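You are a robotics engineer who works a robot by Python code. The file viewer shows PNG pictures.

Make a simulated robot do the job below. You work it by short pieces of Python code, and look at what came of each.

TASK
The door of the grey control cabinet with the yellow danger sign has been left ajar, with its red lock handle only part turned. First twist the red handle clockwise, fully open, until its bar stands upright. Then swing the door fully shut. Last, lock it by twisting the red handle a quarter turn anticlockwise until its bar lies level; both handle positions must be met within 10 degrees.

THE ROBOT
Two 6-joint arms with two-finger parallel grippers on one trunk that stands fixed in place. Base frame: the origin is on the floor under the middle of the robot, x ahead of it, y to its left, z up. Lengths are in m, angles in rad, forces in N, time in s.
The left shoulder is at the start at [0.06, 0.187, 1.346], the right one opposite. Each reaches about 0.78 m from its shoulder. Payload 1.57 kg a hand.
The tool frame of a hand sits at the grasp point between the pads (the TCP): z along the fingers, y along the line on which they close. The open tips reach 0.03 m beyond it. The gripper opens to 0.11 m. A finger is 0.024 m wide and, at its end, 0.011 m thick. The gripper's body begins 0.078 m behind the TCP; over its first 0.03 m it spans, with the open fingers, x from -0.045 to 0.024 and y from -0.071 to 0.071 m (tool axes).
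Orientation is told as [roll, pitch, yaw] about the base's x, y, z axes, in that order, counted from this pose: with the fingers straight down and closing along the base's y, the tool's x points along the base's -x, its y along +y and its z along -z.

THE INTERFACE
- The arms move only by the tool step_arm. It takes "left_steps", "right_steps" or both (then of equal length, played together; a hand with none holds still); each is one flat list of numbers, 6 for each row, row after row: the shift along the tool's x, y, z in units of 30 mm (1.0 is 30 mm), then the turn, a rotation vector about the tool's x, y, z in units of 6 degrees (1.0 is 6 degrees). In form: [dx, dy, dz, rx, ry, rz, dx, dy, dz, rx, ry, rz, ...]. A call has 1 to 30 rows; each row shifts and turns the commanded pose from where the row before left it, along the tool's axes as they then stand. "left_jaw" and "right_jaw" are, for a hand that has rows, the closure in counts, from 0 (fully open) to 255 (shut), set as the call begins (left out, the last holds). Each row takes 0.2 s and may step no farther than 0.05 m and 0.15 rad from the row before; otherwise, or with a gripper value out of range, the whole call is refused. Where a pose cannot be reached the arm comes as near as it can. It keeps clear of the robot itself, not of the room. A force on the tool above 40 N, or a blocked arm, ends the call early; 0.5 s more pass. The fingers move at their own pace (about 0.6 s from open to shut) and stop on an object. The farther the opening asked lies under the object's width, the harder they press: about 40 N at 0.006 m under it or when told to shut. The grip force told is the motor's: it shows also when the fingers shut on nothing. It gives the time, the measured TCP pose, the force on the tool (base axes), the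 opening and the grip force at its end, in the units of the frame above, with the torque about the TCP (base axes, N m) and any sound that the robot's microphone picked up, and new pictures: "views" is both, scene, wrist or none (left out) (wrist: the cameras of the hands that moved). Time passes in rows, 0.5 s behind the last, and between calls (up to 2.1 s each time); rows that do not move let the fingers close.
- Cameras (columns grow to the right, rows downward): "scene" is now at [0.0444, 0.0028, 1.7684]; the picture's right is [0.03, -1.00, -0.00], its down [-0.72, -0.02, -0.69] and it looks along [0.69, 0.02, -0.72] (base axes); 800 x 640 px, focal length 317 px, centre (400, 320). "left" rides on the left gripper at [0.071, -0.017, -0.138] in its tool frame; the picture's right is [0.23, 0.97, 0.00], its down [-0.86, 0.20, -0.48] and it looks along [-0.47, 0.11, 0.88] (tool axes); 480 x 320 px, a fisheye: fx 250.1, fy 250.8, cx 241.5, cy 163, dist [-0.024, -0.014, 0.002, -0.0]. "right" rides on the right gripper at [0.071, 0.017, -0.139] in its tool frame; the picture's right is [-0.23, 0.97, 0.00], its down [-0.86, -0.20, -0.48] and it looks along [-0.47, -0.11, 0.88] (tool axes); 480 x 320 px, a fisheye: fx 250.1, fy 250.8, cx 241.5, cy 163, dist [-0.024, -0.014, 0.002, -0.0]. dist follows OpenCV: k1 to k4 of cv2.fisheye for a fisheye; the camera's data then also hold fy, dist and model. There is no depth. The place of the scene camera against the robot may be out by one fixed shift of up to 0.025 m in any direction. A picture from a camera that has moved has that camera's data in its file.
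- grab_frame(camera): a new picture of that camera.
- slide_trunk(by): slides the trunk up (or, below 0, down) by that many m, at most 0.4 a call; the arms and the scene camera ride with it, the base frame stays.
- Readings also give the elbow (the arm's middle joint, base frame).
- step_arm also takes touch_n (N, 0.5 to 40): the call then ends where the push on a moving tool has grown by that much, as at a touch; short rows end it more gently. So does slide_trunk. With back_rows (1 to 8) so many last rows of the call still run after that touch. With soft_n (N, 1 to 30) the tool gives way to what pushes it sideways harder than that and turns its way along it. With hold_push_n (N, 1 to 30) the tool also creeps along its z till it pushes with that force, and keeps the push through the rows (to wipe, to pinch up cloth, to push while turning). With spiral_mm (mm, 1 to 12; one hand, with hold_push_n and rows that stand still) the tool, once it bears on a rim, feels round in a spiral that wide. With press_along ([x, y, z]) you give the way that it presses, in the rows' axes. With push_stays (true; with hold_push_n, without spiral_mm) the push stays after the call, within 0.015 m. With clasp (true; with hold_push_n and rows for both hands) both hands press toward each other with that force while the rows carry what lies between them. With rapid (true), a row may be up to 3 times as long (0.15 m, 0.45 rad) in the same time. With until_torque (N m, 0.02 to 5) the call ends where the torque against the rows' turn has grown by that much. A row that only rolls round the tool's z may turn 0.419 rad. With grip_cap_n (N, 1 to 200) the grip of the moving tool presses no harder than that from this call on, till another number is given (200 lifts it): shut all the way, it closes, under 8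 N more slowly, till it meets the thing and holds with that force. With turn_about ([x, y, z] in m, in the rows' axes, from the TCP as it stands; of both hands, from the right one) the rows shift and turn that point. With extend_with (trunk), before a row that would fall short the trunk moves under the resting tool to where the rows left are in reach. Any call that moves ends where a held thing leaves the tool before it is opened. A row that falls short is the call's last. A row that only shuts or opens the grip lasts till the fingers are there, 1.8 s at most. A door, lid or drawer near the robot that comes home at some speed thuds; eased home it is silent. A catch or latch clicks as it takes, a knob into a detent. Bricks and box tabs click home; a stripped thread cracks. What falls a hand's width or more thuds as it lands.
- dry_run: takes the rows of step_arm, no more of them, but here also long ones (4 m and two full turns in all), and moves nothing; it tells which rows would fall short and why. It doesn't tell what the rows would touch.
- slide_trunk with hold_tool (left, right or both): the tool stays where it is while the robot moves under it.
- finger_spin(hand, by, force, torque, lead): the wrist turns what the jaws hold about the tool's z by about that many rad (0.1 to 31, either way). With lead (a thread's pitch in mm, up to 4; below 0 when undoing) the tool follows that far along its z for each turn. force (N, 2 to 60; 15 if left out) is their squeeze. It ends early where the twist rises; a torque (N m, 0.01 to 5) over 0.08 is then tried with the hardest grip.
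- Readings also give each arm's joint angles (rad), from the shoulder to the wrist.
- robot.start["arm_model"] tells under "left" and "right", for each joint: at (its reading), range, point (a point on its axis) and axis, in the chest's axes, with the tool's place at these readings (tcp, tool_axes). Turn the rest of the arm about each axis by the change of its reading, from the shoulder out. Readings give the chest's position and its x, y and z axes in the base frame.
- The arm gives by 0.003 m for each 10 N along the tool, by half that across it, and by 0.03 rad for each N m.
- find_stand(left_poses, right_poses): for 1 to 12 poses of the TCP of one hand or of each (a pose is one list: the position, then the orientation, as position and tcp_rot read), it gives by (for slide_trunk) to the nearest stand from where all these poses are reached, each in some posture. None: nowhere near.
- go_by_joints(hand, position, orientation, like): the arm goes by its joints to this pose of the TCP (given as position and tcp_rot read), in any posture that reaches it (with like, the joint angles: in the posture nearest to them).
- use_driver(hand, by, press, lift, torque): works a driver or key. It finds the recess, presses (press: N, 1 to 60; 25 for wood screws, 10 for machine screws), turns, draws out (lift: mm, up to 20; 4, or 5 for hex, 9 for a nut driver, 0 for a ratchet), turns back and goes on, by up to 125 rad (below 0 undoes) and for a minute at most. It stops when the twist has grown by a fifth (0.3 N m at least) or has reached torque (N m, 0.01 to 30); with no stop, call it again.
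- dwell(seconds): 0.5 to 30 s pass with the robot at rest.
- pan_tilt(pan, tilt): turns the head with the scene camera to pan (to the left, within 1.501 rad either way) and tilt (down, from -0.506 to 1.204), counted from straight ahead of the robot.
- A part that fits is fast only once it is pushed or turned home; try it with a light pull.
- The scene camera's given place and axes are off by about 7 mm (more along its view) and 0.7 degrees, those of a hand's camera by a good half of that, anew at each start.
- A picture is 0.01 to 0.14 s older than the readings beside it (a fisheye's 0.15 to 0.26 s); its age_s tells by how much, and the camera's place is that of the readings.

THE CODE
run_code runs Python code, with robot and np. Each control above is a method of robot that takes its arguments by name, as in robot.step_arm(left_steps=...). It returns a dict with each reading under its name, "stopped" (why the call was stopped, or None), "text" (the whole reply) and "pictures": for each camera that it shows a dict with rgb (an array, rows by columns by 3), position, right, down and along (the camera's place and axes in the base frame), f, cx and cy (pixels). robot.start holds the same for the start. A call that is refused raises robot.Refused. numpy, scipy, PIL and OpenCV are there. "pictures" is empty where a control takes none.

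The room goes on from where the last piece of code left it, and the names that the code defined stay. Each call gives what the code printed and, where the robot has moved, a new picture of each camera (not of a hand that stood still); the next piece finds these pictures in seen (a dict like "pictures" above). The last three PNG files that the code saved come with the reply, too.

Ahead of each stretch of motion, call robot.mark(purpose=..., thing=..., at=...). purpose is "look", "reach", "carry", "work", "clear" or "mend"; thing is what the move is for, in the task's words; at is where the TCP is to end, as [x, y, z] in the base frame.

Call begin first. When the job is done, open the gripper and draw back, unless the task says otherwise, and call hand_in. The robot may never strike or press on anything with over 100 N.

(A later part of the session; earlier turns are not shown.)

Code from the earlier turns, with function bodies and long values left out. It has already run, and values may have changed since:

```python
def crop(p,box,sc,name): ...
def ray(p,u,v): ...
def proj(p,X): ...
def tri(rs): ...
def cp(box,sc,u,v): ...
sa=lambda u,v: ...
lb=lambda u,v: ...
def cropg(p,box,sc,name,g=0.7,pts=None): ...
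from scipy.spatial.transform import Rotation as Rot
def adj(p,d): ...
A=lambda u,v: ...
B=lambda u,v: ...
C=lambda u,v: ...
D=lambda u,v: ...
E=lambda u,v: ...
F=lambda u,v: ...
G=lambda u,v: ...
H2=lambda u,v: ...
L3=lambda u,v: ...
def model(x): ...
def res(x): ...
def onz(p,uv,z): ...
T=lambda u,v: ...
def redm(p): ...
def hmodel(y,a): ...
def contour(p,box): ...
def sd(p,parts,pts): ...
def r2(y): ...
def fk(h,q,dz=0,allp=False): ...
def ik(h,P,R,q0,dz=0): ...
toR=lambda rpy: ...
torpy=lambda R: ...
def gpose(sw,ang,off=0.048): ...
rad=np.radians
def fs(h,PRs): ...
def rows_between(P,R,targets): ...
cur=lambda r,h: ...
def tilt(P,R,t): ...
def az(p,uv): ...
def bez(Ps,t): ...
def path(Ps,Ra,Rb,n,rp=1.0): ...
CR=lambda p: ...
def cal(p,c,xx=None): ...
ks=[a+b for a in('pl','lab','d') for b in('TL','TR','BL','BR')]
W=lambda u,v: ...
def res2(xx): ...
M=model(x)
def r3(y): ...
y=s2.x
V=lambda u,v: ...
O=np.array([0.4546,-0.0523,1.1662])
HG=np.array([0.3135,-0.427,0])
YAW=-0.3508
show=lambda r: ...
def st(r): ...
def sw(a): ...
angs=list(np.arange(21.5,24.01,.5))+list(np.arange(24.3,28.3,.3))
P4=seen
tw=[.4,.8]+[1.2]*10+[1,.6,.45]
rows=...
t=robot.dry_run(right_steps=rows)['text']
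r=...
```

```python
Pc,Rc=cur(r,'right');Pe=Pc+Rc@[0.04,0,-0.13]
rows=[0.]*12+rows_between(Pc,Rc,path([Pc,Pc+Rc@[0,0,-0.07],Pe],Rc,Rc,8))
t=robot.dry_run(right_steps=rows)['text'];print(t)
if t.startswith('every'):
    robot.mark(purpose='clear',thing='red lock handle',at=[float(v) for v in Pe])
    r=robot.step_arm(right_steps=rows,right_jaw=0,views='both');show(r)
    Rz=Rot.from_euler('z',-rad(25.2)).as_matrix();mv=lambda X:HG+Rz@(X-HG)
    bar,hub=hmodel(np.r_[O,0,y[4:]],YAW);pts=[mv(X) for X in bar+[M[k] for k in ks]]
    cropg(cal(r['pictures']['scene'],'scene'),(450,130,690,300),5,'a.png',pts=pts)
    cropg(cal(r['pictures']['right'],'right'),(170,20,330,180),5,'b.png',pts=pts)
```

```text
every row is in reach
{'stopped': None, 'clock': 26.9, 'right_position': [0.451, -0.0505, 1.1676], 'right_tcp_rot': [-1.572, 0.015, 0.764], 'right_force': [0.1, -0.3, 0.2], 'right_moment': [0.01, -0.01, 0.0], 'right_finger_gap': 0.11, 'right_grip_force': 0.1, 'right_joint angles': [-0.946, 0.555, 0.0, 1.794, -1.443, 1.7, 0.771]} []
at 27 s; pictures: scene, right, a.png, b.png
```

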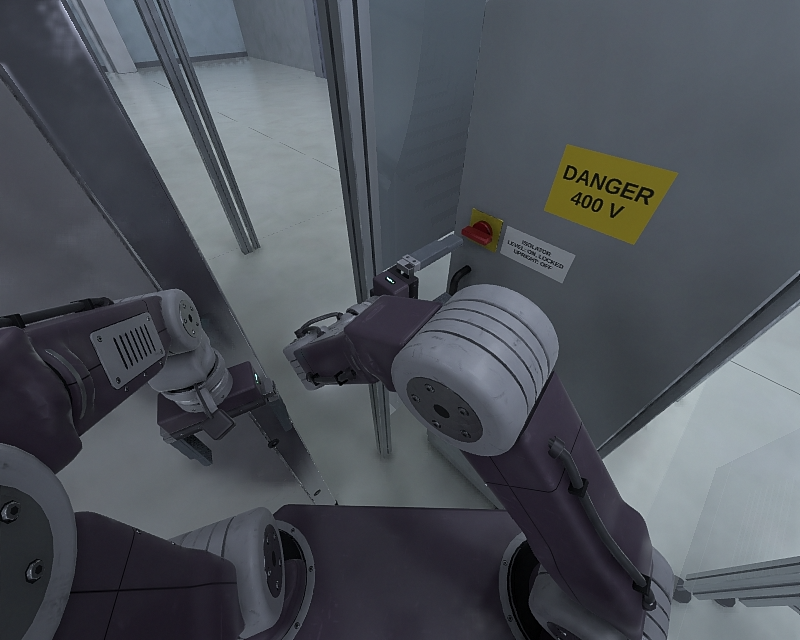

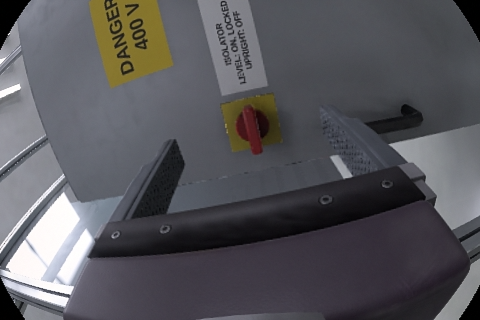

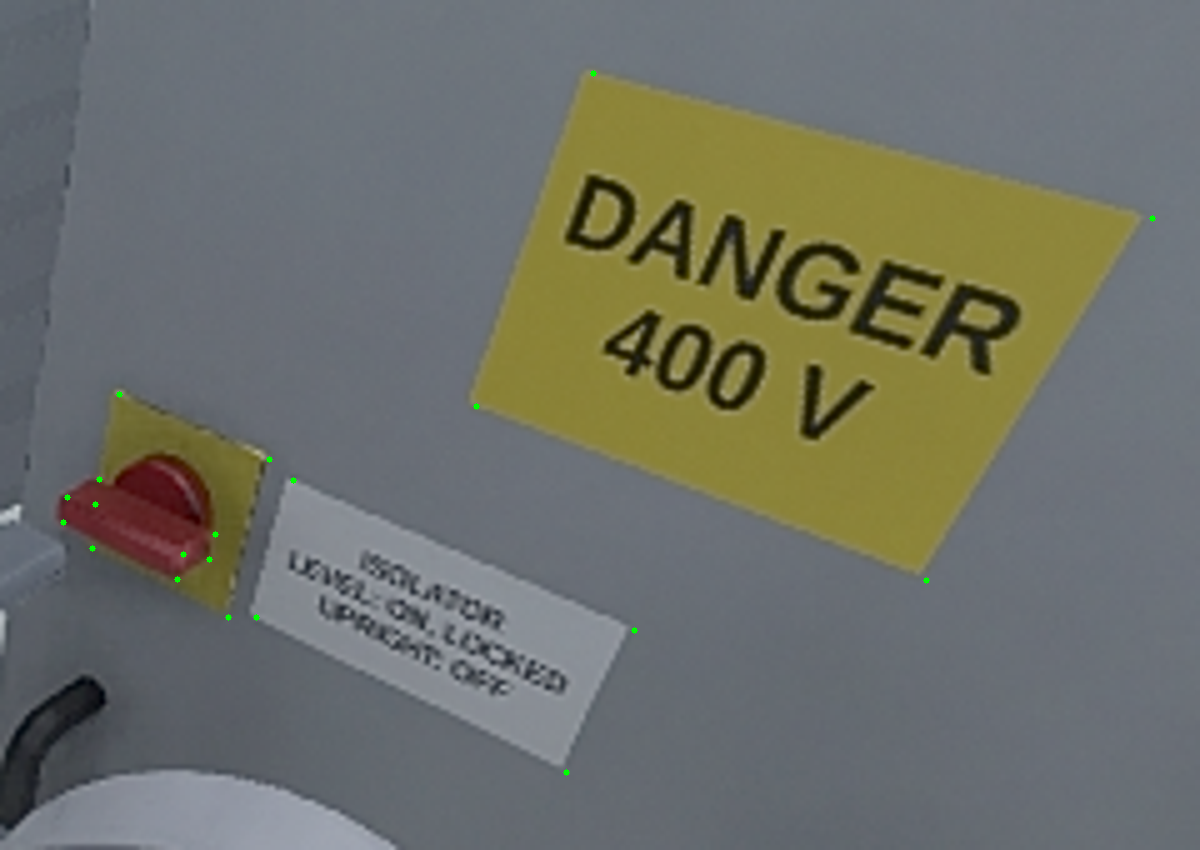

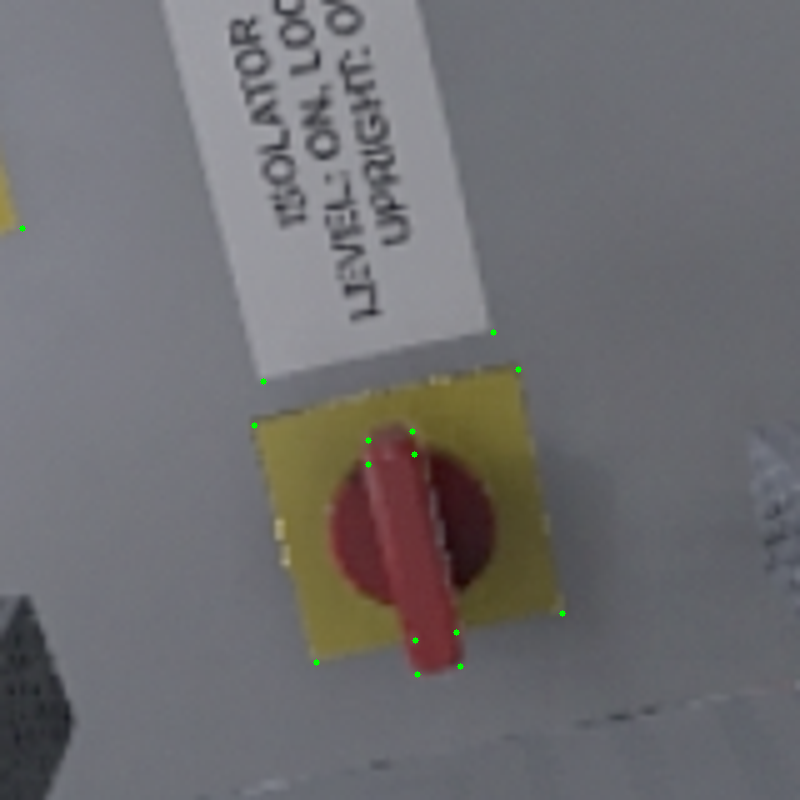

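Request:
hand_in()

```text
Handed in.
```

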